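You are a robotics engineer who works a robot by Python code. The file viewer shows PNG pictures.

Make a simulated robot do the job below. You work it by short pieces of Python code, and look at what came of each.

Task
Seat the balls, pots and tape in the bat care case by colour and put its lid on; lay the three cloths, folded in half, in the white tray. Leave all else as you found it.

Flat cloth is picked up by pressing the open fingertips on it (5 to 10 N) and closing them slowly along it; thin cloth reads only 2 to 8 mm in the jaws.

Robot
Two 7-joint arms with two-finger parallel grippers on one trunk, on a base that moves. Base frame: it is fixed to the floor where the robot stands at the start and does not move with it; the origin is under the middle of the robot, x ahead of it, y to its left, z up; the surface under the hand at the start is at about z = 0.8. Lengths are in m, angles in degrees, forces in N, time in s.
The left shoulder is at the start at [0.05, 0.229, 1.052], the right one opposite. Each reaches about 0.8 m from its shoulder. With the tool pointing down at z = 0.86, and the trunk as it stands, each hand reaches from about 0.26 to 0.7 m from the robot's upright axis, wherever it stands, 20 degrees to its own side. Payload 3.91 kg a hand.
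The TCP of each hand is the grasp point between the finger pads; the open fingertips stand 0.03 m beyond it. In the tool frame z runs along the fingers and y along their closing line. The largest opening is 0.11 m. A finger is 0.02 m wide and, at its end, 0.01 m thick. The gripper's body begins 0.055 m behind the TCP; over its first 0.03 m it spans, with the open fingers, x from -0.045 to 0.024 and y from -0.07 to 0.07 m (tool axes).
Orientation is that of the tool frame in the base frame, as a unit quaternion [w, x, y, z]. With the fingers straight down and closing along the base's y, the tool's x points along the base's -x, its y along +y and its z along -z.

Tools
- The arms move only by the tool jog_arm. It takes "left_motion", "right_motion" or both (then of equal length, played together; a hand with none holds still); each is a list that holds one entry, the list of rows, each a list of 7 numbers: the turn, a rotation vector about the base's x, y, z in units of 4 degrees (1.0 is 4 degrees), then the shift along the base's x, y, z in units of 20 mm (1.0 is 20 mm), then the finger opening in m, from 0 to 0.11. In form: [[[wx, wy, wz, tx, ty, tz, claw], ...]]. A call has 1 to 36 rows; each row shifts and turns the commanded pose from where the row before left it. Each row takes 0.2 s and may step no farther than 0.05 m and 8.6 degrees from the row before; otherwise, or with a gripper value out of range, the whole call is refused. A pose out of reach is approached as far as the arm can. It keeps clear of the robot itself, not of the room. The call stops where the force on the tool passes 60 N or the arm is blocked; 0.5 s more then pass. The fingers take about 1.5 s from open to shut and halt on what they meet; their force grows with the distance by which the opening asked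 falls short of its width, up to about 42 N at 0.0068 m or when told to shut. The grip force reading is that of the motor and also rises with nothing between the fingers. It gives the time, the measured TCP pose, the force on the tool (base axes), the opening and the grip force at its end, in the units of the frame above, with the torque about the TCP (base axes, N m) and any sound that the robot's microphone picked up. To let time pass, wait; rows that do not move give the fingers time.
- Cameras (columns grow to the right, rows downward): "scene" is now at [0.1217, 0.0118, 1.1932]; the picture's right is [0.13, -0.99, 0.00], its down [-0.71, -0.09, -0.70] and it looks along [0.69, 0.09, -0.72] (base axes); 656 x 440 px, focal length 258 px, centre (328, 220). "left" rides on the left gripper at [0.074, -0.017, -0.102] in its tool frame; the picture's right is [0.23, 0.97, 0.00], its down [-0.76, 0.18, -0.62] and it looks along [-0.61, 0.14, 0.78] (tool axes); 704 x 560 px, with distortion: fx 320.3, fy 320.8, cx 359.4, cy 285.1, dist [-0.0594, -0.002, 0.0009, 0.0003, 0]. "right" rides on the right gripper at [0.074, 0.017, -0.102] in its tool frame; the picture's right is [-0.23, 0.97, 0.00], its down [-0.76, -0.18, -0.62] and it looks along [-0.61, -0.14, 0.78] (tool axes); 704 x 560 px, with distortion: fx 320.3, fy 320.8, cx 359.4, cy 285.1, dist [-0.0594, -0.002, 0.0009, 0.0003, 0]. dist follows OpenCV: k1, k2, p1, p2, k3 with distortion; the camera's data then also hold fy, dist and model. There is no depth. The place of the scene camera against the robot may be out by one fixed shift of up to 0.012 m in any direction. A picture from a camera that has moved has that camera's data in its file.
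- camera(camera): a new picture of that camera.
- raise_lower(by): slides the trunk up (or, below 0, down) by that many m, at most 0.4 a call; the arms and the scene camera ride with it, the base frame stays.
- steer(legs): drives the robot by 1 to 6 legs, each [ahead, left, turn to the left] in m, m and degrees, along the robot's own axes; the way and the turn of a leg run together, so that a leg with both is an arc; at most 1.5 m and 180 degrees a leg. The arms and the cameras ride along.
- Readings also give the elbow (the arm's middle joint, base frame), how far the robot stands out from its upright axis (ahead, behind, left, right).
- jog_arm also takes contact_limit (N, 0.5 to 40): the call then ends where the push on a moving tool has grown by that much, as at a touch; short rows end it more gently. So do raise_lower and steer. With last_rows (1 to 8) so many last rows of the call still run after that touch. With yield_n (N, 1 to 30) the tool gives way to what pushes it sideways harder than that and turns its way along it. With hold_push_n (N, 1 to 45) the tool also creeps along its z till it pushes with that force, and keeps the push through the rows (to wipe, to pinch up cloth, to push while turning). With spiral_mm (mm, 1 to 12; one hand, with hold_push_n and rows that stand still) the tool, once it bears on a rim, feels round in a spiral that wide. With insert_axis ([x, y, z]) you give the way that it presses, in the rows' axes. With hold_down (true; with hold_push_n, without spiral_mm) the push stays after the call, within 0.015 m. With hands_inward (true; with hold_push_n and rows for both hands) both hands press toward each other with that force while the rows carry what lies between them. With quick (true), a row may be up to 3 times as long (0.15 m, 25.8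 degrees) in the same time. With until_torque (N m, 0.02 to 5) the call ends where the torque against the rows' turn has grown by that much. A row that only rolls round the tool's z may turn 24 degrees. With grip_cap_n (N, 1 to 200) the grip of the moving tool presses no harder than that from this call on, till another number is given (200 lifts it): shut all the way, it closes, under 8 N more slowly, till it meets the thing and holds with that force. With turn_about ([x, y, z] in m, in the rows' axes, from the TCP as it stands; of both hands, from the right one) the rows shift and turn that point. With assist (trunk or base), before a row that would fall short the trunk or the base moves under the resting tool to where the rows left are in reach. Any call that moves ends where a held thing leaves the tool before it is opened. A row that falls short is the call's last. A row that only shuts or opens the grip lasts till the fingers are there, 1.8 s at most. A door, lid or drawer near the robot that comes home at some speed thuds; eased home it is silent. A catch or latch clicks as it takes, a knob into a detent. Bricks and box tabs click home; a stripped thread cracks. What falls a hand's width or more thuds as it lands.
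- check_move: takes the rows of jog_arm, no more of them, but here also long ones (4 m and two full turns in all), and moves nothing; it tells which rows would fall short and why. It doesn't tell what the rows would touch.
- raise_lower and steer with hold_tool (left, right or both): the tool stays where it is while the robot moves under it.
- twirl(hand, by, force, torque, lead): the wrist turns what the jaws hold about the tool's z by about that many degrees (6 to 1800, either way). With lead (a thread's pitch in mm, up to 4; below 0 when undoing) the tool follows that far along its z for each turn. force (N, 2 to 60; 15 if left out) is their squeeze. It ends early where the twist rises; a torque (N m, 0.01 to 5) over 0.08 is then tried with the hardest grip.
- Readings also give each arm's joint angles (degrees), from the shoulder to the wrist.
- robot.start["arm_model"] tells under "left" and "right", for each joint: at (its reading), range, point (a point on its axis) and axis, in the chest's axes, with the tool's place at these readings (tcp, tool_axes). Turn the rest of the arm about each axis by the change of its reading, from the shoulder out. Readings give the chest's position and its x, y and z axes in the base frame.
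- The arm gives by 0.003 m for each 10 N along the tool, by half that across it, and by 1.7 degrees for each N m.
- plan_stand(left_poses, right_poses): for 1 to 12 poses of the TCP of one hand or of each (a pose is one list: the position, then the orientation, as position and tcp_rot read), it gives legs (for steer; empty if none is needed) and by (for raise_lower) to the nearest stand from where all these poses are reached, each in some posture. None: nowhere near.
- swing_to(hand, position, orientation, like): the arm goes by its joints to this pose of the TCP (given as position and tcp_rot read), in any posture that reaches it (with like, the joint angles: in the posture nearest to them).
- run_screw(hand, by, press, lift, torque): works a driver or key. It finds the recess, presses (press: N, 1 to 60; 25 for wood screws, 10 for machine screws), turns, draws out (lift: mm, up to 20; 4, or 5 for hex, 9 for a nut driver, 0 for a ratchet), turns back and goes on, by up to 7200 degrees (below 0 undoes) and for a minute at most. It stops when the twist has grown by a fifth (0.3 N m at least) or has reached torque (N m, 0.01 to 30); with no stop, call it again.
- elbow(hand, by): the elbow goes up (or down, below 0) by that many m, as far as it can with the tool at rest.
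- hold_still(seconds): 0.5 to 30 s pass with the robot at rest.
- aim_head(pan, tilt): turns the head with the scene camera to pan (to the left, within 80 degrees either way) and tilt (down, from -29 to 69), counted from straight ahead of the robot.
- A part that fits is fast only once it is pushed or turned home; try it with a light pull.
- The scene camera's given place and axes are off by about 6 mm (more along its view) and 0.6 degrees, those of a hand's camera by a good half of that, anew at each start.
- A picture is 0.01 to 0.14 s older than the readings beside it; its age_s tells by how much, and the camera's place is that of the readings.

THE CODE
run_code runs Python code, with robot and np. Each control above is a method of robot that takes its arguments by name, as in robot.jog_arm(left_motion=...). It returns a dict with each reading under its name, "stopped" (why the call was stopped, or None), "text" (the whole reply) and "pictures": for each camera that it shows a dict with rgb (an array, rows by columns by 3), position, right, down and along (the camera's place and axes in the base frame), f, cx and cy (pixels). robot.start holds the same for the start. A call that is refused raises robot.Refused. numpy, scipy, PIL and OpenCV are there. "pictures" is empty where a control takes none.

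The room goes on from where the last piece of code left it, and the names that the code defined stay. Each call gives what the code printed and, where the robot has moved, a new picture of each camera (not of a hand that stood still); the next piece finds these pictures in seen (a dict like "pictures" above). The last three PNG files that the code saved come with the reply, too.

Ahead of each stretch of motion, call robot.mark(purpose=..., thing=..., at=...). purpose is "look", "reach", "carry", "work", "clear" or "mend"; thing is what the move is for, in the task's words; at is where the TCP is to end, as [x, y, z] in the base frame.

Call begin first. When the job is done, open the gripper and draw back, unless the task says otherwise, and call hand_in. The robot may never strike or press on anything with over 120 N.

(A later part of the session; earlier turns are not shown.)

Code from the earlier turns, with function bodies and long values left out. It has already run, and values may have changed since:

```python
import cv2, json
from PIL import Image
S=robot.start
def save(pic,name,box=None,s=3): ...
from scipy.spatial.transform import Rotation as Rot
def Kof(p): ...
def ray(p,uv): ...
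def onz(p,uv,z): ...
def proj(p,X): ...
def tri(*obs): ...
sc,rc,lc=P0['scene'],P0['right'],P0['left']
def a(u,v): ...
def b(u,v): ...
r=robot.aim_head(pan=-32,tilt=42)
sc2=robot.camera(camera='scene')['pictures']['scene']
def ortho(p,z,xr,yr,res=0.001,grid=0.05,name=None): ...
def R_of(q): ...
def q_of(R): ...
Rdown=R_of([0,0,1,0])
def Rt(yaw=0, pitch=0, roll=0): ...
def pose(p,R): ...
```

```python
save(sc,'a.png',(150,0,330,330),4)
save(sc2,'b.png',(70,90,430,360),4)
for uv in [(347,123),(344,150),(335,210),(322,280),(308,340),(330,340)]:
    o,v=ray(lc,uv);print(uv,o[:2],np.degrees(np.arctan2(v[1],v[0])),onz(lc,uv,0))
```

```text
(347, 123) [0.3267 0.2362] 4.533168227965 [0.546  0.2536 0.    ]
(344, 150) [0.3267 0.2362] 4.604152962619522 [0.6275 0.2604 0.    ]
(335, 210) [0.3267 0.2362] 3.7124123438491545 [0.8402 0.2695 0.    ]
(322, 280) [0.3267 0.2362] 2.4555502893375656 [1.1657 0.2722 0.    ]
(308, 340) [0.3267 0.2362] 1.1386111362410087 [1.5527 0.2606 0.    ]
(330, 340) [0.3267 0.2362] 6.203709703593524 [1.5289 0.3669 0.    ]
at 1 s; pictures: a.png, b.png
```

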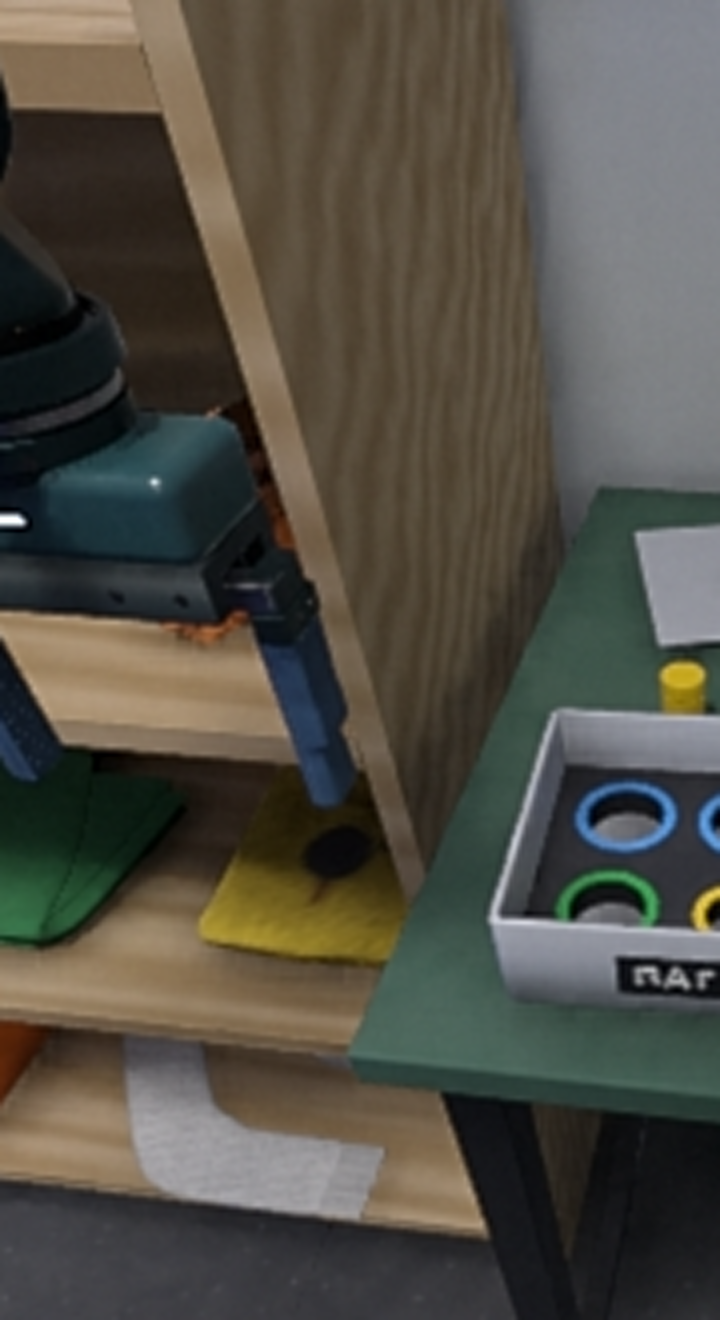

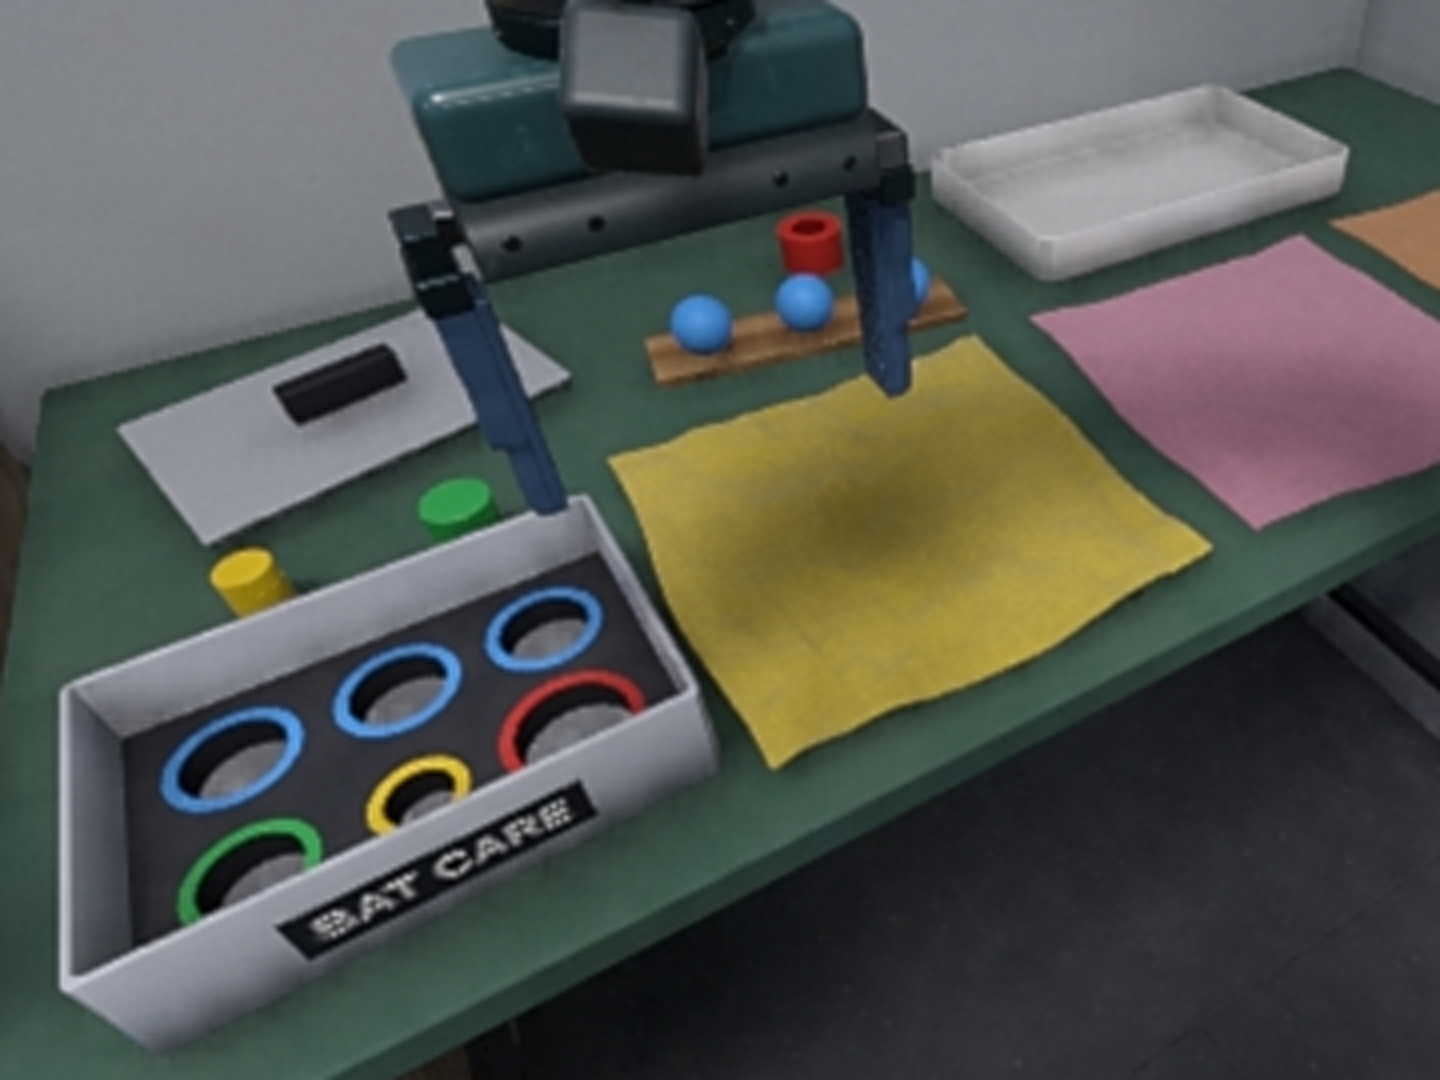

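```python
def leg_to(cur,tgt):
    th=np.radians(tgt[2]-cur[2]);d=np.array(tgt[:2])-np.array(cur[:2])
    a0=np.radians(cur[2])+th/2
    v=np.array([[np.cos(a0),np.sin(a0)],[-np.sin(a0),np.cos(a0)]])@d/np.sinc(th/2/np.pi)
    return [float(v[0]),float(v[1]),float(np.degrees(th))]
for uv in [(195,0),(230,120),(255,215)]:
    o,v=ray(sc,uv);print(o+v*(0.25-o[1])/v[1])
lg=leg_to(S['robot x, y, heading'],[0.153,-0.075,30]);print(lg)
robot.mark(purpose="reach",thing="balls",at=[0.556,0.035,1.014])
r=robot.steer(legs=[lg]);print(r['text'])
ST=r
```

```text
[0.5553 0.25   1.1505]
[0.5591 0.25   0.9809]
[0.5514 0.25   0.7416]
[0.12653665422534704, -0.11359712795867903, 29.999999999999996]
time_s: 3.4
left_position: [0.3723, 0.344, 0.9621]
left_tcp_rot: [0.001, -0.256, 0.967, 0.003]
left_ft_force: [-0.1, 0.1, 0.0]
left_wrist_torque: [0.0, -0.02, -0.01]
left_width: 0.11
left_grasp_force: 0.0
left_joint angles: [110.8, 59.3, -95.9, 114.1, 104.3, -96.8, 54.7]
left_elbow: [0.0951, 0.451, 1.1121]
right_position: [0.5546, 0.034, 1.0137]
right_tcp_rot: [-0.002, -0.255, 0.967, 0.0]
right_ft_force: [-0.2, -0.2, 0.1]
right_wrist_torque: [0.03, -0.02, 0.0]
right_width: 0.11
right_grasp_force: 0.0
right_joint angles: [114.2, 33.5, -91.3, 104.5, -67.1, 96.6, -107.4]
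right_elbow: [0.6002, -0.2599, 1.1621]
trunk travel left (down, up): [-0.272, 0.231]
robot x, y, heading: [0.1532, -0.0728, 30.2]
stands out: [0.45, 0.3, 0.55, 0.44]
chest position: [0.1515, -0.0762, 1.0516]
chest axes: [[0.8659, 0.5002, 0.0002], [-0.5002, 0.8659, -0.0001], [-0.0003, 0.0, 1.0]]
head pan, tilt: [-32.1, 42.0]
at 3 s; pictures: scene, right, left
```

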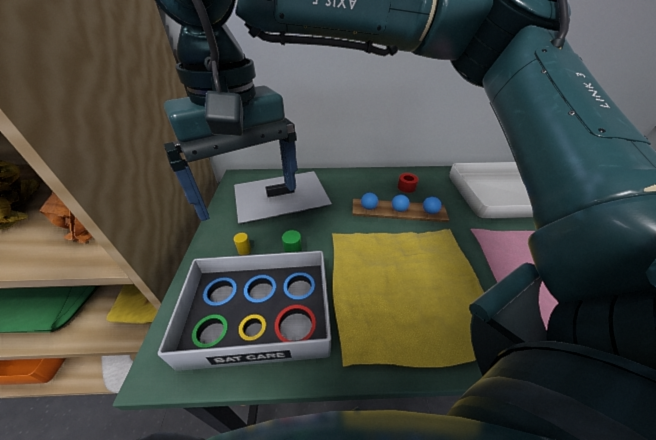

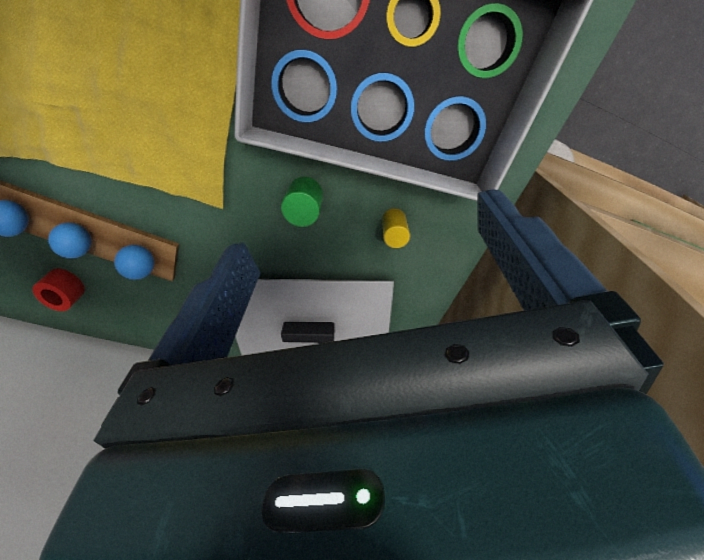

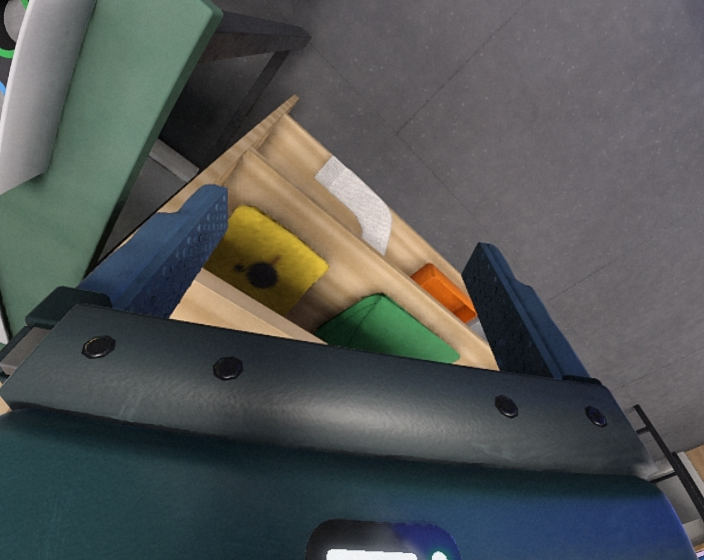

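```python
sc3,rc3,lc3=seen['scene'],seen['right'],seen['left']
def savegrid(pic,name,box,s=4,step=20):
    im=pic['rgb'][box[1]:box[3],box[0]:box[2]]
    im=cv2.resize(im,None,fx=s,fy=s,interpolation=cv2.INTER_CUBIC).copy()
    for u in range(-(-box[0]//step)*step,box[2],step):
        x=int((u-box[0]+.5)*s);cv2.line(im,(x,0),(x,8),(255,255,0),1);cv2.putText(im,str(u),(x-12,20),0,0.4,(255,255,0),1)
    for v in range(-(-box[1]//step)*step,box[3],step):
        y=int((v-box[1]+.5)*s);cv2.line(im,(0,y),(8,y),(255,255,0),1);cv2.putText(im,str(v),(10,y+4),0,0.4,(255,255,0),1)
    Image.fromarray(im).save(name)
savegrid(rc3,'a.png',(0,100,300,360),5)
savegrid(rc3,'b.png',(220,0,600,360),4)
savegrid(sc3,'c.png',(140,150,520,400),4)
```

```text
at 3 s; pictures: a.png, b.png, c.png
```

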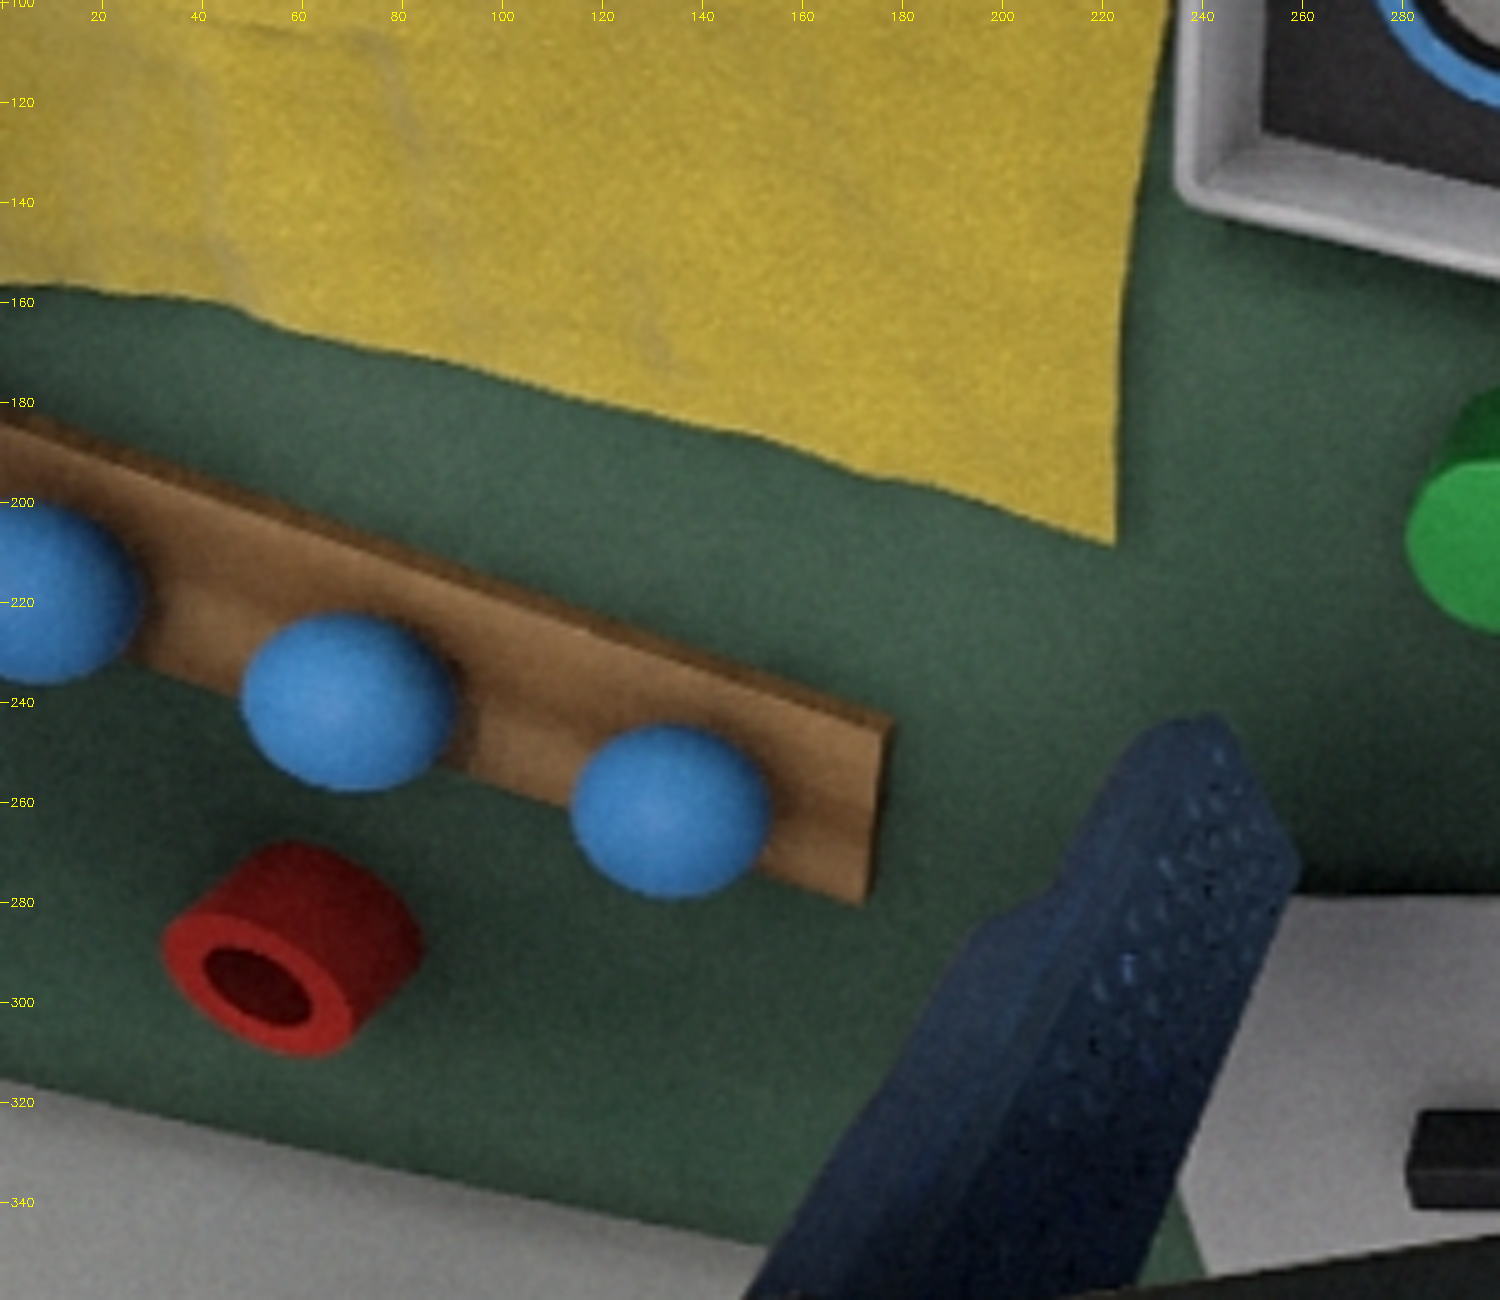

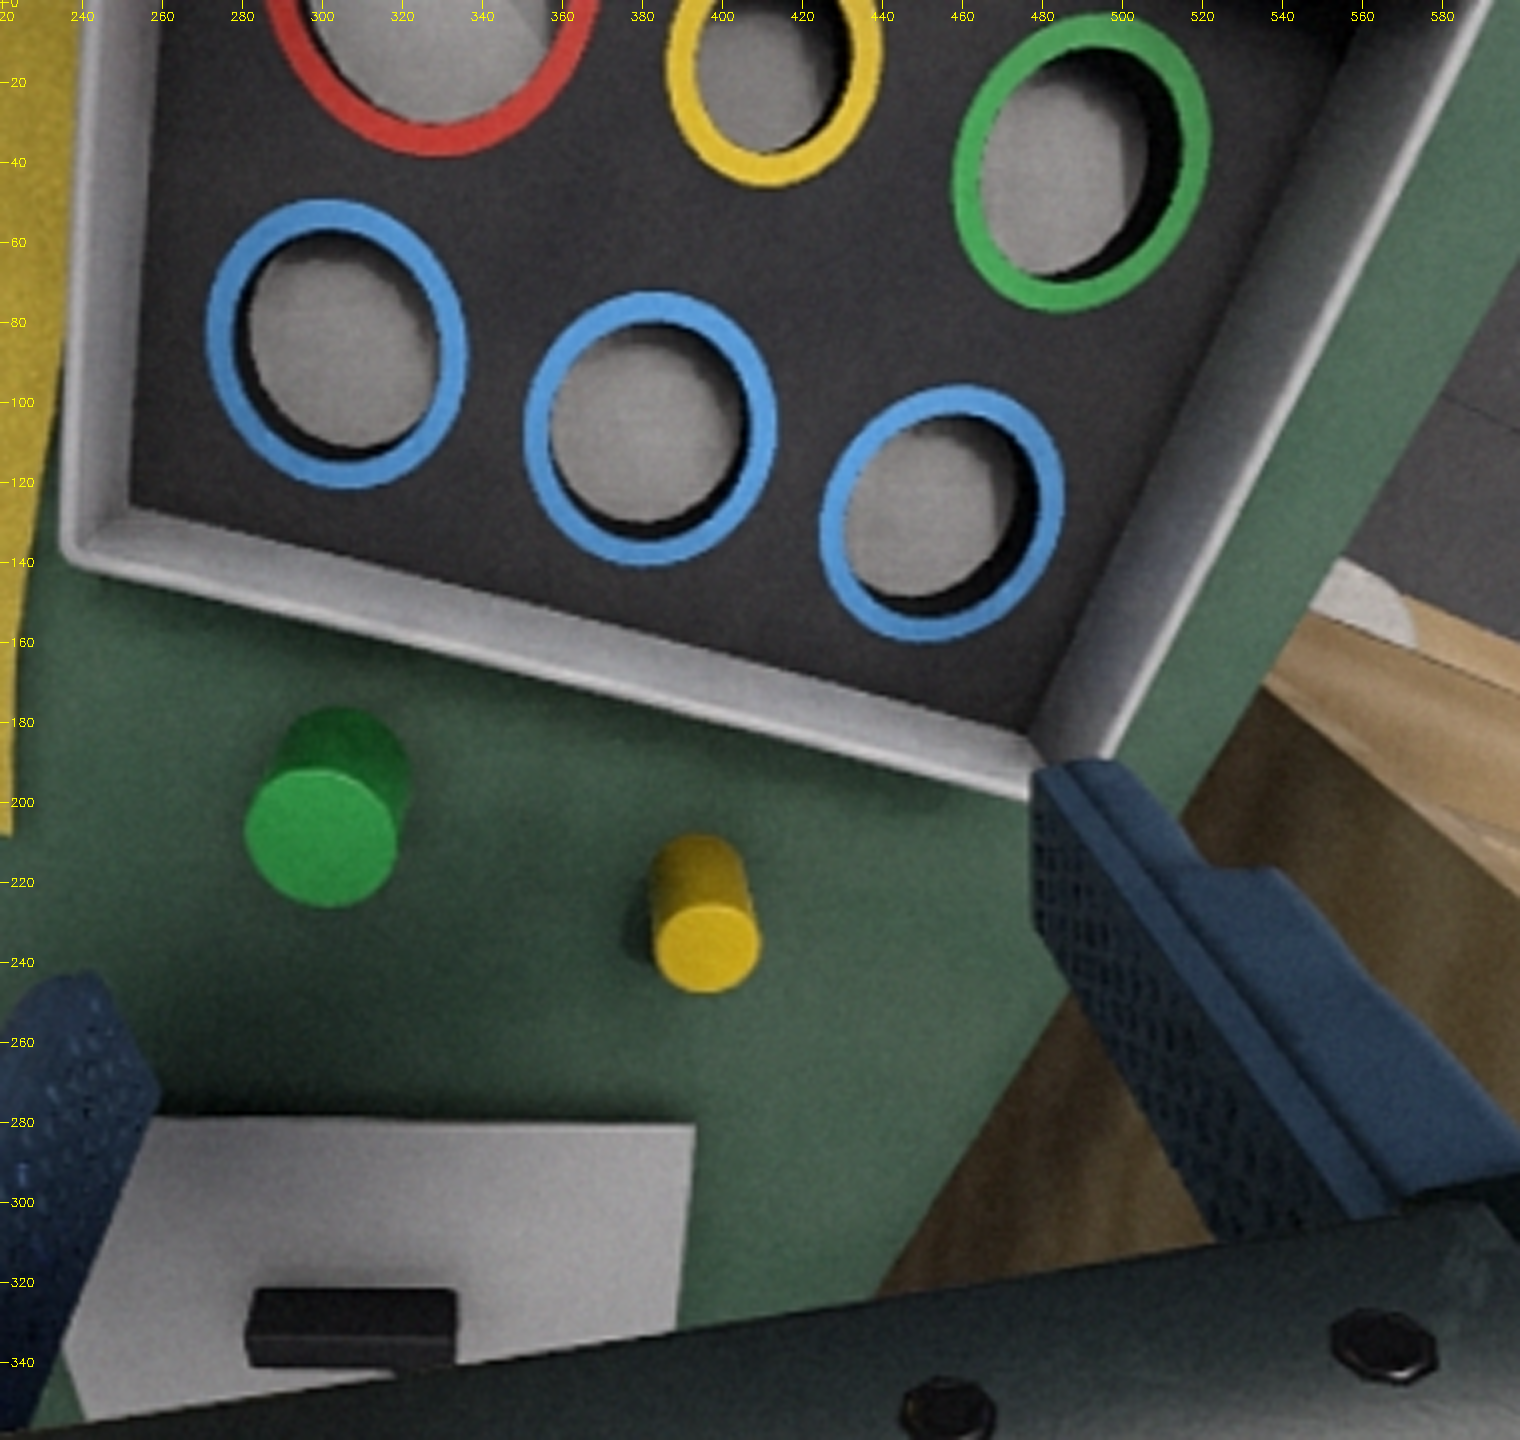

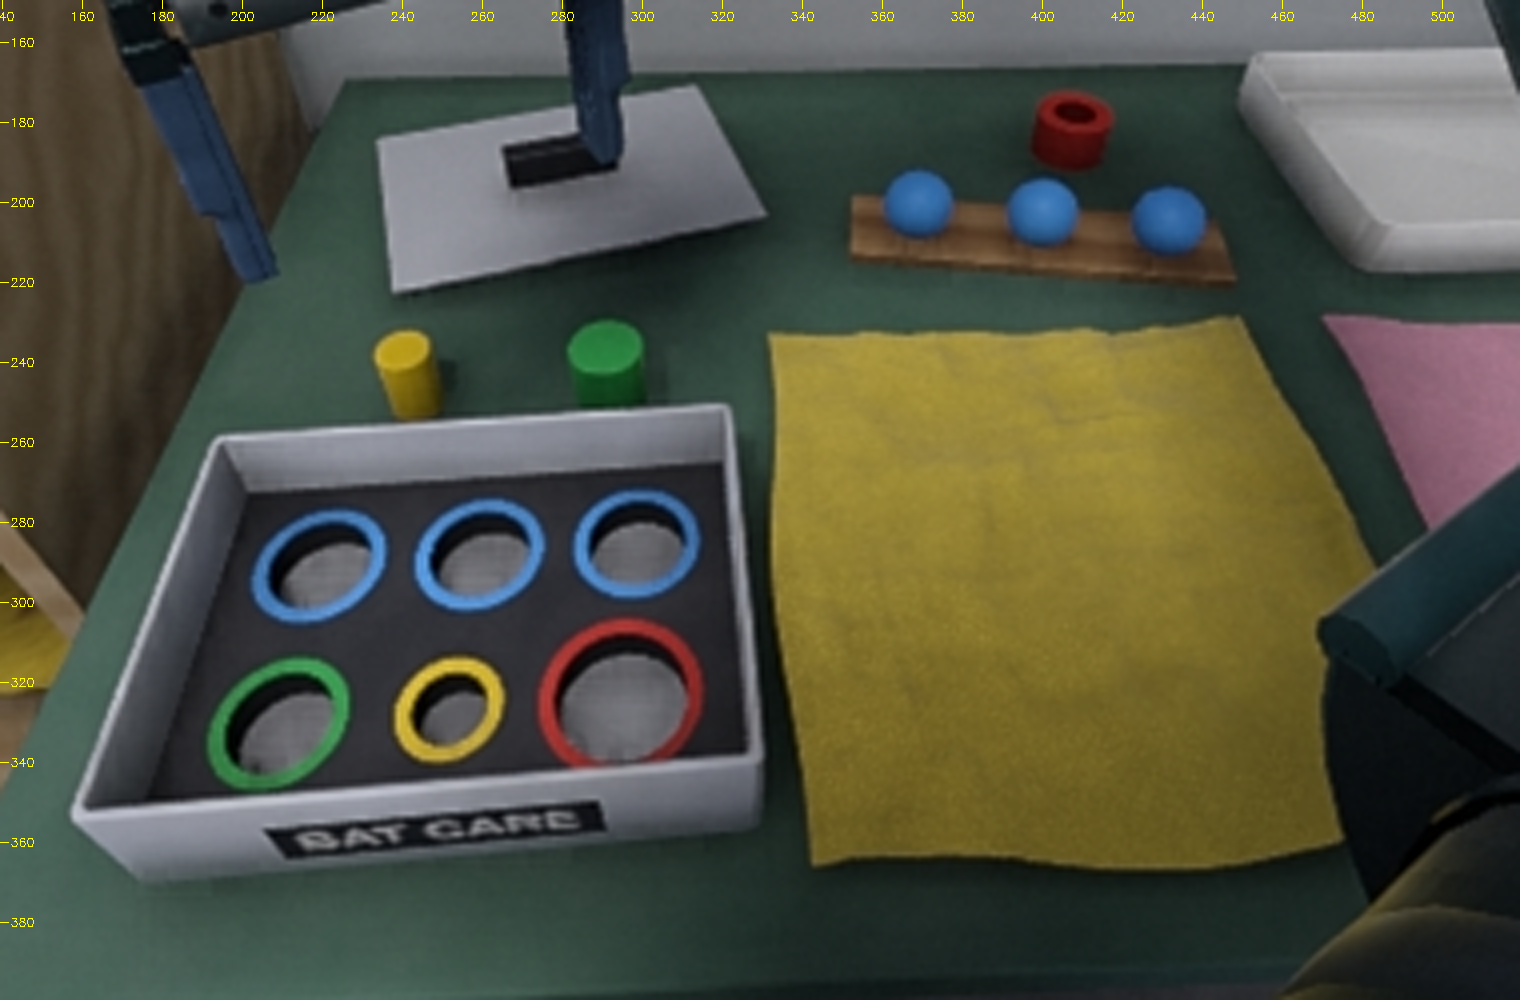

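```python
from scipy.optimize import least_squares
from scipy import ndimage as ndi
def rays(p,uv):
    uv=np.asarray(uv,float).reshape(-1,1,2)
    x=cv2.undistortPointsIter(uv,Kof(p),np.array(p.get('dist',np.zeros(5)),float),None,None,(3,100,1e-9))[:,0]
    v=x[:,:1]*p['right']+x[:,1:]*p['down']+p['along']
    return v/np.linalg.norm(v,axis=1,keepdims=True)
def onzs(p,uv,z):
    v=rays(p,uv);return p['position']+v*((z-p['position'][2])/v[:,2:])
def chan(p,col):
    f=p['rgb'].astype(float);R,G,B=f[...,0],f[...,1],f[...,2]
    return {'blue':B-R,'red':R-G,'green':G-(R+B)/2,'yellow':(R+G)/2-B,'lum':(R+G+B)/3}[col]
def samp(c,uv): return ndi.map_coordinates(c,[uv[:,1],uv[:,0]],order=1,cval=np.nan)
def circfit(xy):
    c=xy.mean(0);r=np.linalg.norm(xy-c,axis=1).mean()
    s=least_squares(lambda q:np.linalg.norm(xy-q[:2],axis=1)-q[2],[*c,r],loss='soft_l1',f_scale=0.0003)
    return s.x,np.median(np.abs(s.fun))
def ring(p,col,uv0,r0,z):
    c=chan(p,col);C=onz(p,uv0,z)
    for it in range(2):
        mids=[];outs=[];ins=[]
        rr=np.linspace(r0-0.009,r0+0.009,73)
        prof=[]
        for t in np.linspace(0,2*np.pi,72,endpoint=False):
            d=np.array([np.cos(t),np.sin(t),0]);prof.append((d,samp(c,proj(p,C+rr[:,None]*d))))
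        top=np.nanpercentile([np.nanmax(s) if np.isfinite(s).any() else 0 for d,s in prof],75)
        for d,s in prof:
            if np.isnan(s).any() or s.max()<0.8*top: continue
            th=(s.max()+max(s[0],s[-1],0))/2
            if max(s[0],s[-1])>0.35*top: continue
            i=np.where(s>th)[0]
            w=np.clip(s-0.3*s.max(),0,None)
            mids.append(C+d*(w@rr/w.sum()));outs.append(rr[i[-1]]-rr[i[0]])
        mids=np.array(mids);q,e=circfit(mids[:,:2]);C=np.array([q[0],q[1],z])
    return C,q[2],np.median(outs),e,len(mids)
def ball(p,uv0,rpx):
    c=chan(p,'blue');uv0=np.array(uv0,float);pts=[]
    rr=np.linspace(rpx*0.6,rpx*1.6,60)
    for t in np.linspace(0,2*np.pi,48,endpoint=False):
        d=np.array([np.cos(t),np.sin(t)]);s=samp(c,uv0+rr[:,None]*d)
        if np.isnan(s).any(): continue
        if s[-1]>25 or s[0]<40: continue
        g=np.gradient(ndi.gaussian_filter1d(s,2));i=np.argmin(g);pts.append(uv0+rr[i]*d)
    V=rays(p,pts)
    def f(q):
        v=rays(p,q[:2])[0];return np.arccos(np.clip(V@v,-1,1))-q[2]
    s=least_squares(f,[*uv0,rpx/p['f']],loss='soft_l1',f_scale=0.001,x_scale=[1,1,0.003])
    return s.x[:2],s.x[2],len(pts)
OB={}
def add(n,p,uv): OB.setdefault(n,[]).append((p,np.array(uv,float)))
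RC={'bL':('blue',0.024),'bM':('blue',0.024),'bR':('blue',0.024),'g':('green',0.022),'y':('yellow',0.017),'r':('red',0.027)}
init={'sc':(sc,{'bL':a(267,365),'bM':a(375,371),'bR':a(484,377)}),
 'rc':(rc,{'bL':b(1177,418),'bR':b(922,475),'g':b(1196,289),'y':b(1060,321),'r':b(923,353)}),
 'sc3':(sc3,{'bL':(219.5,291),'bM':(259.5,288),'bR':(299,285.5),'g':(209.5,330),'y':(252,327),'r':(295,323)}),
 'sc2':(sc2,{'bL':(128,280),'bM':(169,262),'bR':(206,247)}),
 'rc3':(rc3,{'bL':(455,128),'bM':(382,107),'bR':(304,86),'g':(490,41),'y':(413,14),'r':(328,0)})}
for k,(p,d) in init.items():
    for n,uv in d.items():
        C,r_,w,e,m=ring(p,RC[n][0],uv,RC[n][1],0.828);print(k,n,C,round(r_,4),round(w,4),round(e,5),m);add(n,p,proj(p,C)[0])
for k,p,l,rp in (('sc',sc,[a(697,189),a(798,202),a(903,217)],8.3),('sc3',sc3,[(369.3,200.5),(400.3,202.5),(432,204.5)],8.7),('rc3',rc3,[(133.5,262),(69.5,240),(6,218)],19)):
    for i,uv in enumerate(l):
        c,ang,m=ball(p,uv,rp);print(k,i,c,0.02/np.sin(ang),m,p['position']+rays(p,c)[0]*0.02/np.sin(ang));add('ball%d'%i,p,c)
```

```text
sc bL [0.5161 0.1087 0.828 ] 0.0234 0.0084 0.0002 68
sc bM [0.5191 0.0437 0.828 ] 0.0233 0.0085 0.00015 67
sc bR [ 0.5221 -0.0212  0.828 ] 0.0233 0.0082 0.00015 66
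rc bL [0.5126 0.1019 0.828 ] 0.023 0.005 8e-05 68
rc bR [ 0.5171 -0.026   0.828 ] 0.0229 0.005 7e-05 61
rc g [0.4481 0.0998 0.828 ] 0.0213 0.0048 7e-05 72
rc y [0.4503 0.0395 0.828 ] 0.0164 0.005 6e-05 72
rc r [ 0.4525 -0.0226  0.828 ] 0.0271 0.005 5e-05 51
sc3 bL [0.5182 0.1055 0.828 ] 0.0235 0.0068 0.0001 68
sc3 bM [0.5212 0.0405 0.828 ] 0.0235 0.0068 0.00011 72
sc3 bR [ 0.5243 -0.0246  0.828 ] 0.0235 0.0068 9e-05 66
sc3 g [0.4519 0.102  0.828 ] 0.0217 0.006 0.00011 60
sc3 y [0.4548 0.041  0.828 ] 0.0167 0.006 9e-05 69
sc3 r [ 0.4579 -0.022   0.828 ] 0.0275 0.0065 8e-05 50
sc2 bL [0.5151 0.1014 0.828 ] 0.0236 0.0073 0.00017 64
sc2 bM [0.5182 0.0363 0.828 ] 0.0234 0.0073 0.00013 58
sc2 bR [ 0.5217 -0.029   0.828 ] 0.0235 0.0078 0.00023 67
rc3 bL [0.5178 0.107  0.828 ] 0.023 0.005 6e-05 71
rc3 bM [0.5203 0.0431 0.828 ] 0.023 0.005 3e-05 72
rc3 bR [ 0.5228 -0.0207  0.828 ] 0.023 0.0048 4e-05 72
rc3 g [0.4529 0.1048 0.828 ] 0.0213 0.0048 4e-05 53
rc3 y [0.4552 0.0446 0.828 ] 0.0165 0.0048 3e-05 44
rc3 r [ 0.4577 -0.0174  0.828 ] 0.0272 0.0047 3e-05 28
sc 0 [428.7841 153.5572] 0.78470586731677 48 [ 0.7785 -0.1849  0.8115]
sc 1 [457.499  157.4801] 0.7925146161643547 48 [ 0.7636 -0.2572  0.8141]
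sc 2 [487.2169 161.8592] 0.8140318012847951 42 [ 0.7541 -0.3315  0.8126]
sc3 0 [369.0435 200.5702] 0.6312872183200796 48 [ 0.7631 -0.1816  0.8185]
sc3 1 [400.0776 202.5796] 0.641841150030001 48 [ 0.7533 -0.2549  0.818 ]
sc3 2 [431.5817 204.7514] 0.6584882374680947 48 [ 0.742  -0.3273  0.8183]
rc3 0 [134.1794 261.7772] 0.4481753560862214 48 [ 0.7505 -0.1825  0.815 ]
rc3 1 [ 69.6814 240.0456] 0.4787136847825619 48 [ 0.7401 -0.2551  0.8147]
rc3 2 [  6.2293 218.0044] 0.5157219930635141 27 [ 0.7284 -0.3264  0.8156]
at 3 s; pictures: none, as the robot has not moved
```

```python
def zz(box,s): return lambda u,v:(box[0]+(u+.5)/s-.5,box[1]+(v+.5)/s-.5)
A3=zz((0,100),5);B3=zz((220,0),4);C3=zz((140,150),4);D2=zz((70,90),4)
add('ycNL',sc,a(606,573));add('ycNL',rc,b(756,260));add('ycNL',sc3,C3(812,866));add('ycNL',sc2,D2(778,769))
add('ycNR',sc,a(1140,618));add('ycNR',rc,b(276,400));add('ycNR',sc2,D2(1214,547))
add('ycFL',rc,b(830,652));add('ycFL',rc3,A3(1115,545));add('ycFL',sc3,C3(769,334));add('ycFL',sc2,D2(608,461))
add('pkNL',sc,a(1207,629));add('pkNL',rc,b(232,413));add('pkNL',sc2,D2(1257,529))
add('pkFL',sc,a(1022,300));add('pkFL',sc3,C3(1322,315));add('pkFL',sc2,D2(1031,320))
add('gtop',sc,a(462,251));add('gtop',sc3,C3(605,346));add('gtop',rc3,B3(321,837));add('gtop',sc2,D2(457,503));add('gtop',rc,b(964,619))
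add('ytop',sc,a(317,240));add('ytop',sc3,C3(403,350));add('ytop',rc3,B3(706,948));add('ytop',sc2,D2(241,569))
add('ttop',sc,a(829,136));add('ttop',sc3,C3(1075,111));add('ttop',rc3,A3(258,986));add('ttop',sc2,D2(809,228))
add('lidNL',sc,a(297,214));add('lidNL',sc3,C3(393,291));add('lidNL',rc3,B3(695,1126));add('lidNL',sc2,D2(207,543))
add('lidNR',sc,a(573,191));add('lidNR',sc3,C3(767,213));add('lidNR',sc2,D2(571,376))
add('lidFL',sc,a(276,115));add('lidFL',sc3,C3(377,140));add('lidFL',sc2,D2(118,430))
add('lidFR',sc,a(518,98));add('lidFR',sc3,C3(696,85))
add('rimFR',sc,a(560,290));add('rimFR',rc,b(868,591));add('rimFR',rc3,B3(72,556));add('rimFR',sc3,C3(726,408))
add('rimFL',sc,a(205,273));add('rimFL',rc,b(1285,505));add('rimFL',sc3,C3(218,440))
add('rimNL',sc,a(154,455));add('rimNL',rc,b(1364,187));add('rimNL',sc3,C3(78,815))
add('rimNR',sc,a(585,481));add('rimNR',rc,b(819,319));add('rimNR',sc3,C3(757,760))
add('foamFR',rc,b(863,547));add('foamFR',rc3,B3(129,505));add('foamFR',sc3,C3(722,464))
add('foamFL',rc,b(1243,470));add('foamFL',rc3,B3(1028,735));add('foamFL',sc3,C3(247,492))
for p,t,st in ((sc,'scene',0),(sc2,'scene',0),(sc3,'scene',1),(rc,'right',0),(rc3,'right',1),(lc,'left',0),(lc3,'left',1)): p['cam']=t;p['stand']=st
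def corr(p,m,base=None):
    Rc=np.stack([p['right'],p['down'],p['along']],1)
    u,_,vt=np.linalg.svd(Rc);Rc=u@vt
    pos=p['position']+Rc@m[3:6];R2=Rc@Rot.from_rotvec(m[:3]).as_matrix()
    if base is not None:
        Rb=Rot.from_rotvec([0,0,base[2]]).as_matrix();c0=np.array([0.153,-0.073,0])
        pos=c0+Rb@(pos-c0)+[base[0],base[1],0];R2=Rb@R2
    q=dict(p);q.update(position=pos,right=R2[:,0],down=R2[:,1],along=R2[:,2]);return q
Rr0=R_of(S['right_tcp_rot']);T0=np.array(S['right_position'])
F=zz((100,150),4)
tips=[([0.01,-0.055,0.03],F(577,374)),([-0.01,-0.055,0.03],F(640,492)),([0.01,0.055,0.03],F(1513,172)),([-0.01,0.055,0.03],F(1513,322))]
names=list(OB)
def unpack(x): return x[:6],x[6:12],x[12:15],x[15:18],x[18:].reshape(-1,3)
def cams(x):
    ms,mr,bs,sh,X=unpack(x);d={}
    for p in (sc,sc2,sc3,rc,rc3):
        q=corr(p,ms if p['cam']=='scene' else mr,bs if p['stand']==0 else None)
        if p['cam']=='scene': q['position']=q['position']+sh
        d[id(p)]=q
    return d
def res(x):
    ms,mr,bs,sh,X=unpack(x);d=cams(x);o=[]
    for i,n in enumerate(names):
        w=3 if n in RC else (2.5 if n.startswith('ball') else 1.3)
        for p,uv in OB[n]: o+=list(w*(proj(d[id(p)],X[i])[0]-uv))
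    q=corr(rc,mr)
    for t,uv in tips: o+=list((proj(q,T0+Rr0.apply(t))[0]-uv)/1.5)
    o+=list(ms[:3]/0.007)+list(ms[3:]/0.005)+list(mr[:3]/0.004)+list(mr[3:]/0.0025)+list(bs/[0.002,0.002,0.003])+list(sh/0.005)
    return np.array(o)
x0=np.r_[np.zeros(18),np.array([tri(*OB[n])[0] for n in names]).ravel()]
sol=least_squares(res,x0,loss='soft_l1',x_scale=0.003)
ms,mr,bs,sh,X=unpack(sol.x);print(ms,mr,bs,sh,np.sqrt(np.mean(sol.fun**2)))
W=dict(zip(names,X))
d=cams(sol.x)
for n in names: print(n,W[n],[np.round(np.linalg.norm(proj(d[id(p)],W[n])[0]-uv),1) for p,uv in OB[n]])
```

```text
[-0.0071  0.0051  0.0036  0.0008  0.005  -0.0046] [-0.0068  0.003  -0.0038 -0.0002 -0.0005 -0.0008] [-0.0004  0.0009 -0.0002] [ 0.0054  0.0045 -0.001 ] 0.4795317568235398
bL [0.5199 0.1111 0.8173] [np.float64(0.1), np.float64(0.0), np.float64(0.1), np.float64(0.1), np.float64(0.0)]
bM [0.5229 0.0448 0.817 ] [np.float64(0.1), np.float64(0.1), np.float64(0.0), np.float64(0.0)]
bR [ 0.5259 -0.0217  0.8167] [np.float64(0.1), np.float64(0.2), np.float64(0.1), np.float64(0.1), np.float64(0.0)]
g [0.4525 0.1082 0.8175] [np.float64(0.0), np.float64(0.1), np.float64(0.1)]
y [0.4552 0.0458 0.8172] [np.float64(0.1), np.float64(0.0), np.float64(0.1)]
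r [ 0.4581 -0.0186  0.8167] [np.float64(0.1), np.float64(0.2), np.float64(0.1)]
ball0 [ 0.7496 -0.1788  0.8202] [np.float64(0.1), np.float64(0.1), np.float64(0.0)]
ball1 [ 0.7394 -0.2504  0.8199] [np.float64(0.0), np.float64(0.1), np.float64(0.1)]
ball2 [ 0.7293 -0.3223  0.8193] [np.float64(0.1), np.float64(0.0), np.float64(0.0)]
ycNL [ 0.4017 -0.0877  0.7988] [np.float64(0.3), np.float64(0.5), np.float64(0.4), np.float64(1.4)]
ycNR [ 0.4063 -0.3504  0.8001] [np.float64(0.2), np.float64(0.1), np.float64(0.1)]
ycFL [ 0.6659 -0.0867  0.7989] [np.float64(0.5), np.float64(0.2), np.float64(0.2), np.float64(0.3)]
pkNL [ 0.4073 -0.3846  0.7954] [np.float64(0.2), np.float64(0.1), np.float64(0.2)]
pkFL [ 0.6748 -0.3992  0.7924] [np.float64(0.3), np.float64(0.0), np.float64(0.4)]
gtop [ 0.6255 -0.0038  0.8328] [np.float64(1.0), np.float64(0.9), np.float64(0.1), np.float64(0.4), np.float64(2.2)]
ytop [0.6268 0.0947 0.835 ] [np.float64(0.2), np.float64(0.1), np.float64(0.2), np.float64(0.3)]
ttop [ 0.8372 -0.2962  0.8242] [np.float64(0.4), np.float64(0.3), np.float64(0.1), np.float64(0.2)]
lidNL [0.7019 0.1219 0.8054] [np.float64(0.2), np.float64(0.3), np.float64(0.2), np.float64(0.5)]
lidNR [ 0.7734 -0.0909  0.7971] [np.float64(0.2), np.float64(0.1), np.float64(0.0)]
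lidFL [0.8493 0.1639 0.8065] [np.float64(0.1), np.float64(0.2), np.float64(0.1)]
lidFR [ 0.9108 -0.0474  0.8053] [np.float64(0.2), np.float64(0.2)]
rimFR [ 0.5703 -0.0615  0.8503] [np.float64(0.7), np.float64(0.7), np.float64(0.2), np.float64(0.1)]
rimFL [0.5597 0.1551 0.8528] [np.float64(0.3), np.float64(0.2), np.float64(0.3)]
rimNL [0.4076 0.1464 0.8546] [np.float64(0.6), np.float64(0.3), np.float64(0.2)]
rimNR [ 0.417  -0.0675  0.853 ] [np.float64(0.2), np.float64(0.7), np.float64(1.0)]
foamFR [ 0.5675 -0.059   0.8149] [np.float64(1.7), np.float64(1.2), np.float64(0.2)]
foamFL [0.5567 0.1518 0.8214] [np.float64(0.4), np.float64(0.3), np.float64(0.6)]
at 3 s; pictures: none, as the robot has not moved
```

```python
LAST=dict(ST)
def cur(h): return np.array(LAST[h+'_position']),R_of(LAST[h+'_tcp_rot'])
CLAW={'left':0.11,'right':0.11}
def dense(p0,R0,c0,wps,blend=0.03):
    # polyline with rounded corners; returns arrays over a fine parameter
    P=[np.array(p0,float)]+[np.array(w[0],float) for w in wps]
    Rs=[R0]
    Cs=[c0]
    for w in wps:
        Rs.append(w[1] if len(w)>1 and w[1] is not None else Rs[-1]);Cs.append(w[2] if len(w)>2 and w[2] is not None else Cs[-1])
    L=[max(np.linalg.norm(P[i+1]-P[i]),np.degrees((Rs[i+1]*Rs[i].inv()).magnitude())*0.0055,1e-4) for i in range(len(wps))]
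    s=np.r_[0,np.cumsum(L)]
    def lin(t):
        i=int(min(max(np.searchsorted(s,t)-1,0),len(L)-1));f=(t-s[i])/L[i]
        return P[i]+f*(P[i+1]-P[i]),Rot.from_rotvec(f*(Rs[i+1]*Rs[i].inv()).as_rotvec())*Rs[i],Cs[i]+f*(Cs[i+1]-Cs[i])
    def at(t):
        p,R,c=lin(t)
        for i in range(1,len(L)):
            bl=min(blend,L[i-1]/2,L[i]/2)
            if bl>0 and abs(t-s[i])<bl:
                u=(t-s[i]+bl)/(2*bl);pa=lin(s[i]-bl)[0];pb=lin(s[i]+bl)[0]
                p=(1-u)**2*pa+2*u*(1-u)*P[i]+u*u*pb
        return p,R,c
    return at,s[-1]
def profile(n,ramp=3):
    w=np.array([min(i+1,n-i,ramp) for i in range(n)],float);return np.cumsum(w)/w.sum()
def nrows(Ltot,step,ramp=3):
    n=1
    while np.diff(np.r_[0,profile(n,ramp)]).max()*Ltot>step: n+=1
    return n
def rows_for(h,wps,step=0.04,blend=0.03,n=None,start=None,ramp=3):
    p0,R0=start or cur(h);at,Lt=dense(p0,R0,CLAW[h],wps,blend)
    n=n or nrows(Lt,step,ramp);out=[];pp,Rp=p0,R0
    for f in profile(n,ramp):
        p,R,c=at(f*Lt)
        out.append([float(x) for x in np.r_[np.degrees((R*Rp.inv()).as_rotvec())/4,(p-pp)/0.02,np.clip(c,0,0.11)]]);pp,Rp=p,R
    return out
def still(c,n=1): return [[0.,0,0,0,0,0,float(c)] for _ in range(n)]
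def brief(r,hs=('right',)):
    print('t',r['time_s'],'stopped:',r['stopped'])
    for h in hs:
        print(' ',h,'p',r[h+'_position'],'rpy',np.round((R_of(r[h+'_tcp_rot'])*Rdown.inv()).as_euler('xyz',degrees=True),1),'F',r[h+'_ft_force'],'T',r[h+'_wrist_torque'],'w',r[h+'_width'],'g',r[h+'_grasp_force'],'\n    q',r[h+'_joint angles'],'elb',r[h+'_elbow'])
    known=('time_s','left_','right_','trunk travel','robot x','stands out','chest','head pan')
    for l in r['text'].split('\n'):
        if not l.startswith(known): print('  >>',l)
def jog(left=None,right=None,**kw):
    a_={}
    if left is not None: a_['left_motion']=[left];CLAW['left']=left[-1][6]
    if right is not None: a_['right_motion']=[right];CLAW['right']=right[-1][6]
    r=robot.jog_arm(**a_,**kw);LAST.update(r)
    brief(r,[h for h,v in (('left',left),('right',right)) if v is not None]);return r
def check(left=None,right=None):
    a_={}
    if left is not None: a_['left_motion']=[left]
    if right is not None: a_['right_motion']=[right]
    print(robot.check_move(**a_)['text'])
R45=Rt(47)
rw=rows_for('right',[((0.7496,-0.1788,0.90),R45,0.062)]);print(len(rw));check(right=rw)
rw=rows_for('right',[((0.7496,-0.1788,0.90),R45,0.062),((0.7496,-0.1788,0.843),),((0.52,0.111,0.92),),((0.52,0.111,0.85),),((0.458,-0.02,0.92),),((0.458,-0.02,0.85),),((0.837,-0.296,0.9),),((0.837,-0.296,0.84),)],n=36,blend=0);check(right=rw)
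```

```text
10
every row is in reach
right hand would fall short: row 32, 33, 34 (row 32: joint 7 at its end (1 is at the shoulder); short by 0.047 m and 0.0 degrees; another posture of the arm reaches the last pose; with assist the robot looks for a place from which the rows are in reach)
at 3 s; pictures: scene
```

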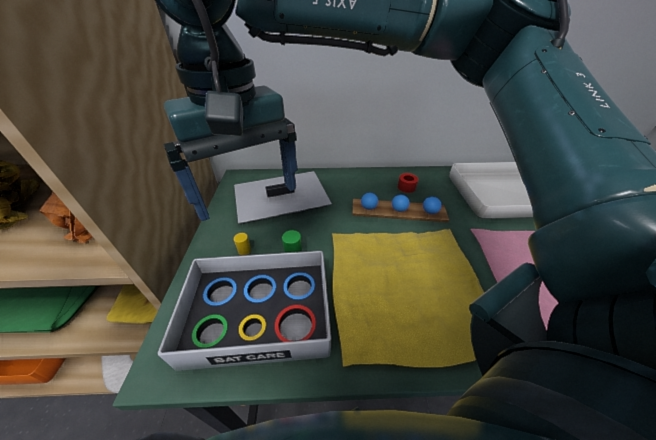

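```python
R20=Rt(20)
robot.mark(purpose="reach",thing="first ball",at=[0.7496,-0.1788,0.843])
r=jog(right=rows_for('right',[((0.735,-0.165,0.93),R20,0.06),((0.7496,-0.1788,0.895),)]))
```

```text
t 6.6 stopped: None
  right p [0.7498, -0.1784, 0.8959] rpy [ 0.1 -0.1 19.9] F [0.0, 0.0, 0.2] T [-0.01, 0.0, 0.0] w 0.0598 g 0.1 
    q [102.8, 66.4, -100.7, 93.6, -84.8, 90.6, -143.1] elb [0.5687, -0.4188, 1.08]
  >> right joints allow a turn about the tool's z of: [310.0, -30.0]
at 7 s; pictures: scene, right
```

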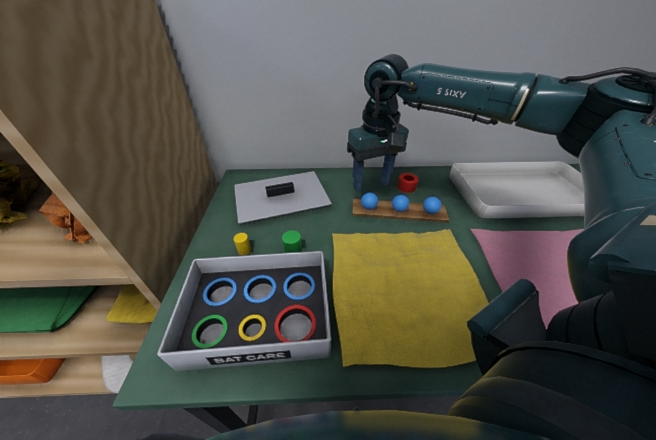

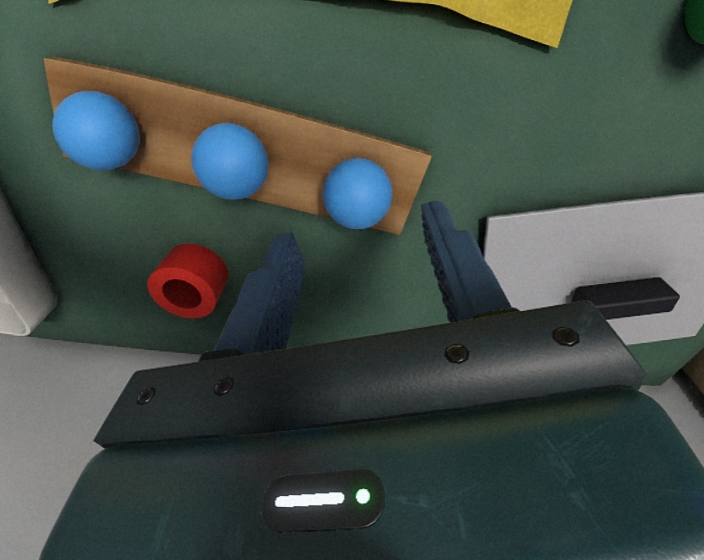

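```python
rc4,sc4=seen['right'],seen['scene']
def RCc(p): return corr(p,mr)
def SCc(p):
    q=corr(p,ms);q['position']=q['position']+sh;return q
q=RCc(rc4)
for i,(uv,rp) in enumerate([((357,193),35),((230,161),38),((96,130),41)]):
    c,ang,m=ball(rc4,uv,rp);print(i,c,m,'by size',q['position']+rays(q,c)[0]*0.02/np.sin(ang),'on z',onz(q,c,0.82),'tri',tri((q,c),(RCc(rc3),OB['ball%d'%i][2][1])))
    OB['ball%d'%i].append((rc4,c))
savegrid(rc4,'a.png',(0,0,460,360),3)
savegrid(rc4,'b.png',(440,0,704,400),3)
```

```text
0 [357.2523 193.854 ] 48 by size [ 0.7489 -0.1793  0.8191] on z [ 0.7485 -0.1793  0.82  ] tri (array([ 0.749 , -0.179 ,  0.8202]), [0.0006, 0.0006])
1 [230.7416 161.9109] 48 by size [ 0.7382 -0.2512  0.8193] on z [ 0.7379 -0.251   0.82  ] tri (array([ 0.7382, -0.2503,  0.8206]), [0.0007, 0.0007])
2 [ 97.312  131.1264] 48 by size [ 0.7278 -0.3236  0.8188] on z [ 0.7274 -0.3227  0.82  ] tri (array([ 0.7272, -0.3207,  0.8216]), [0.0008, 0.0008])
at 7 s; pictures: a.png, b.png
```

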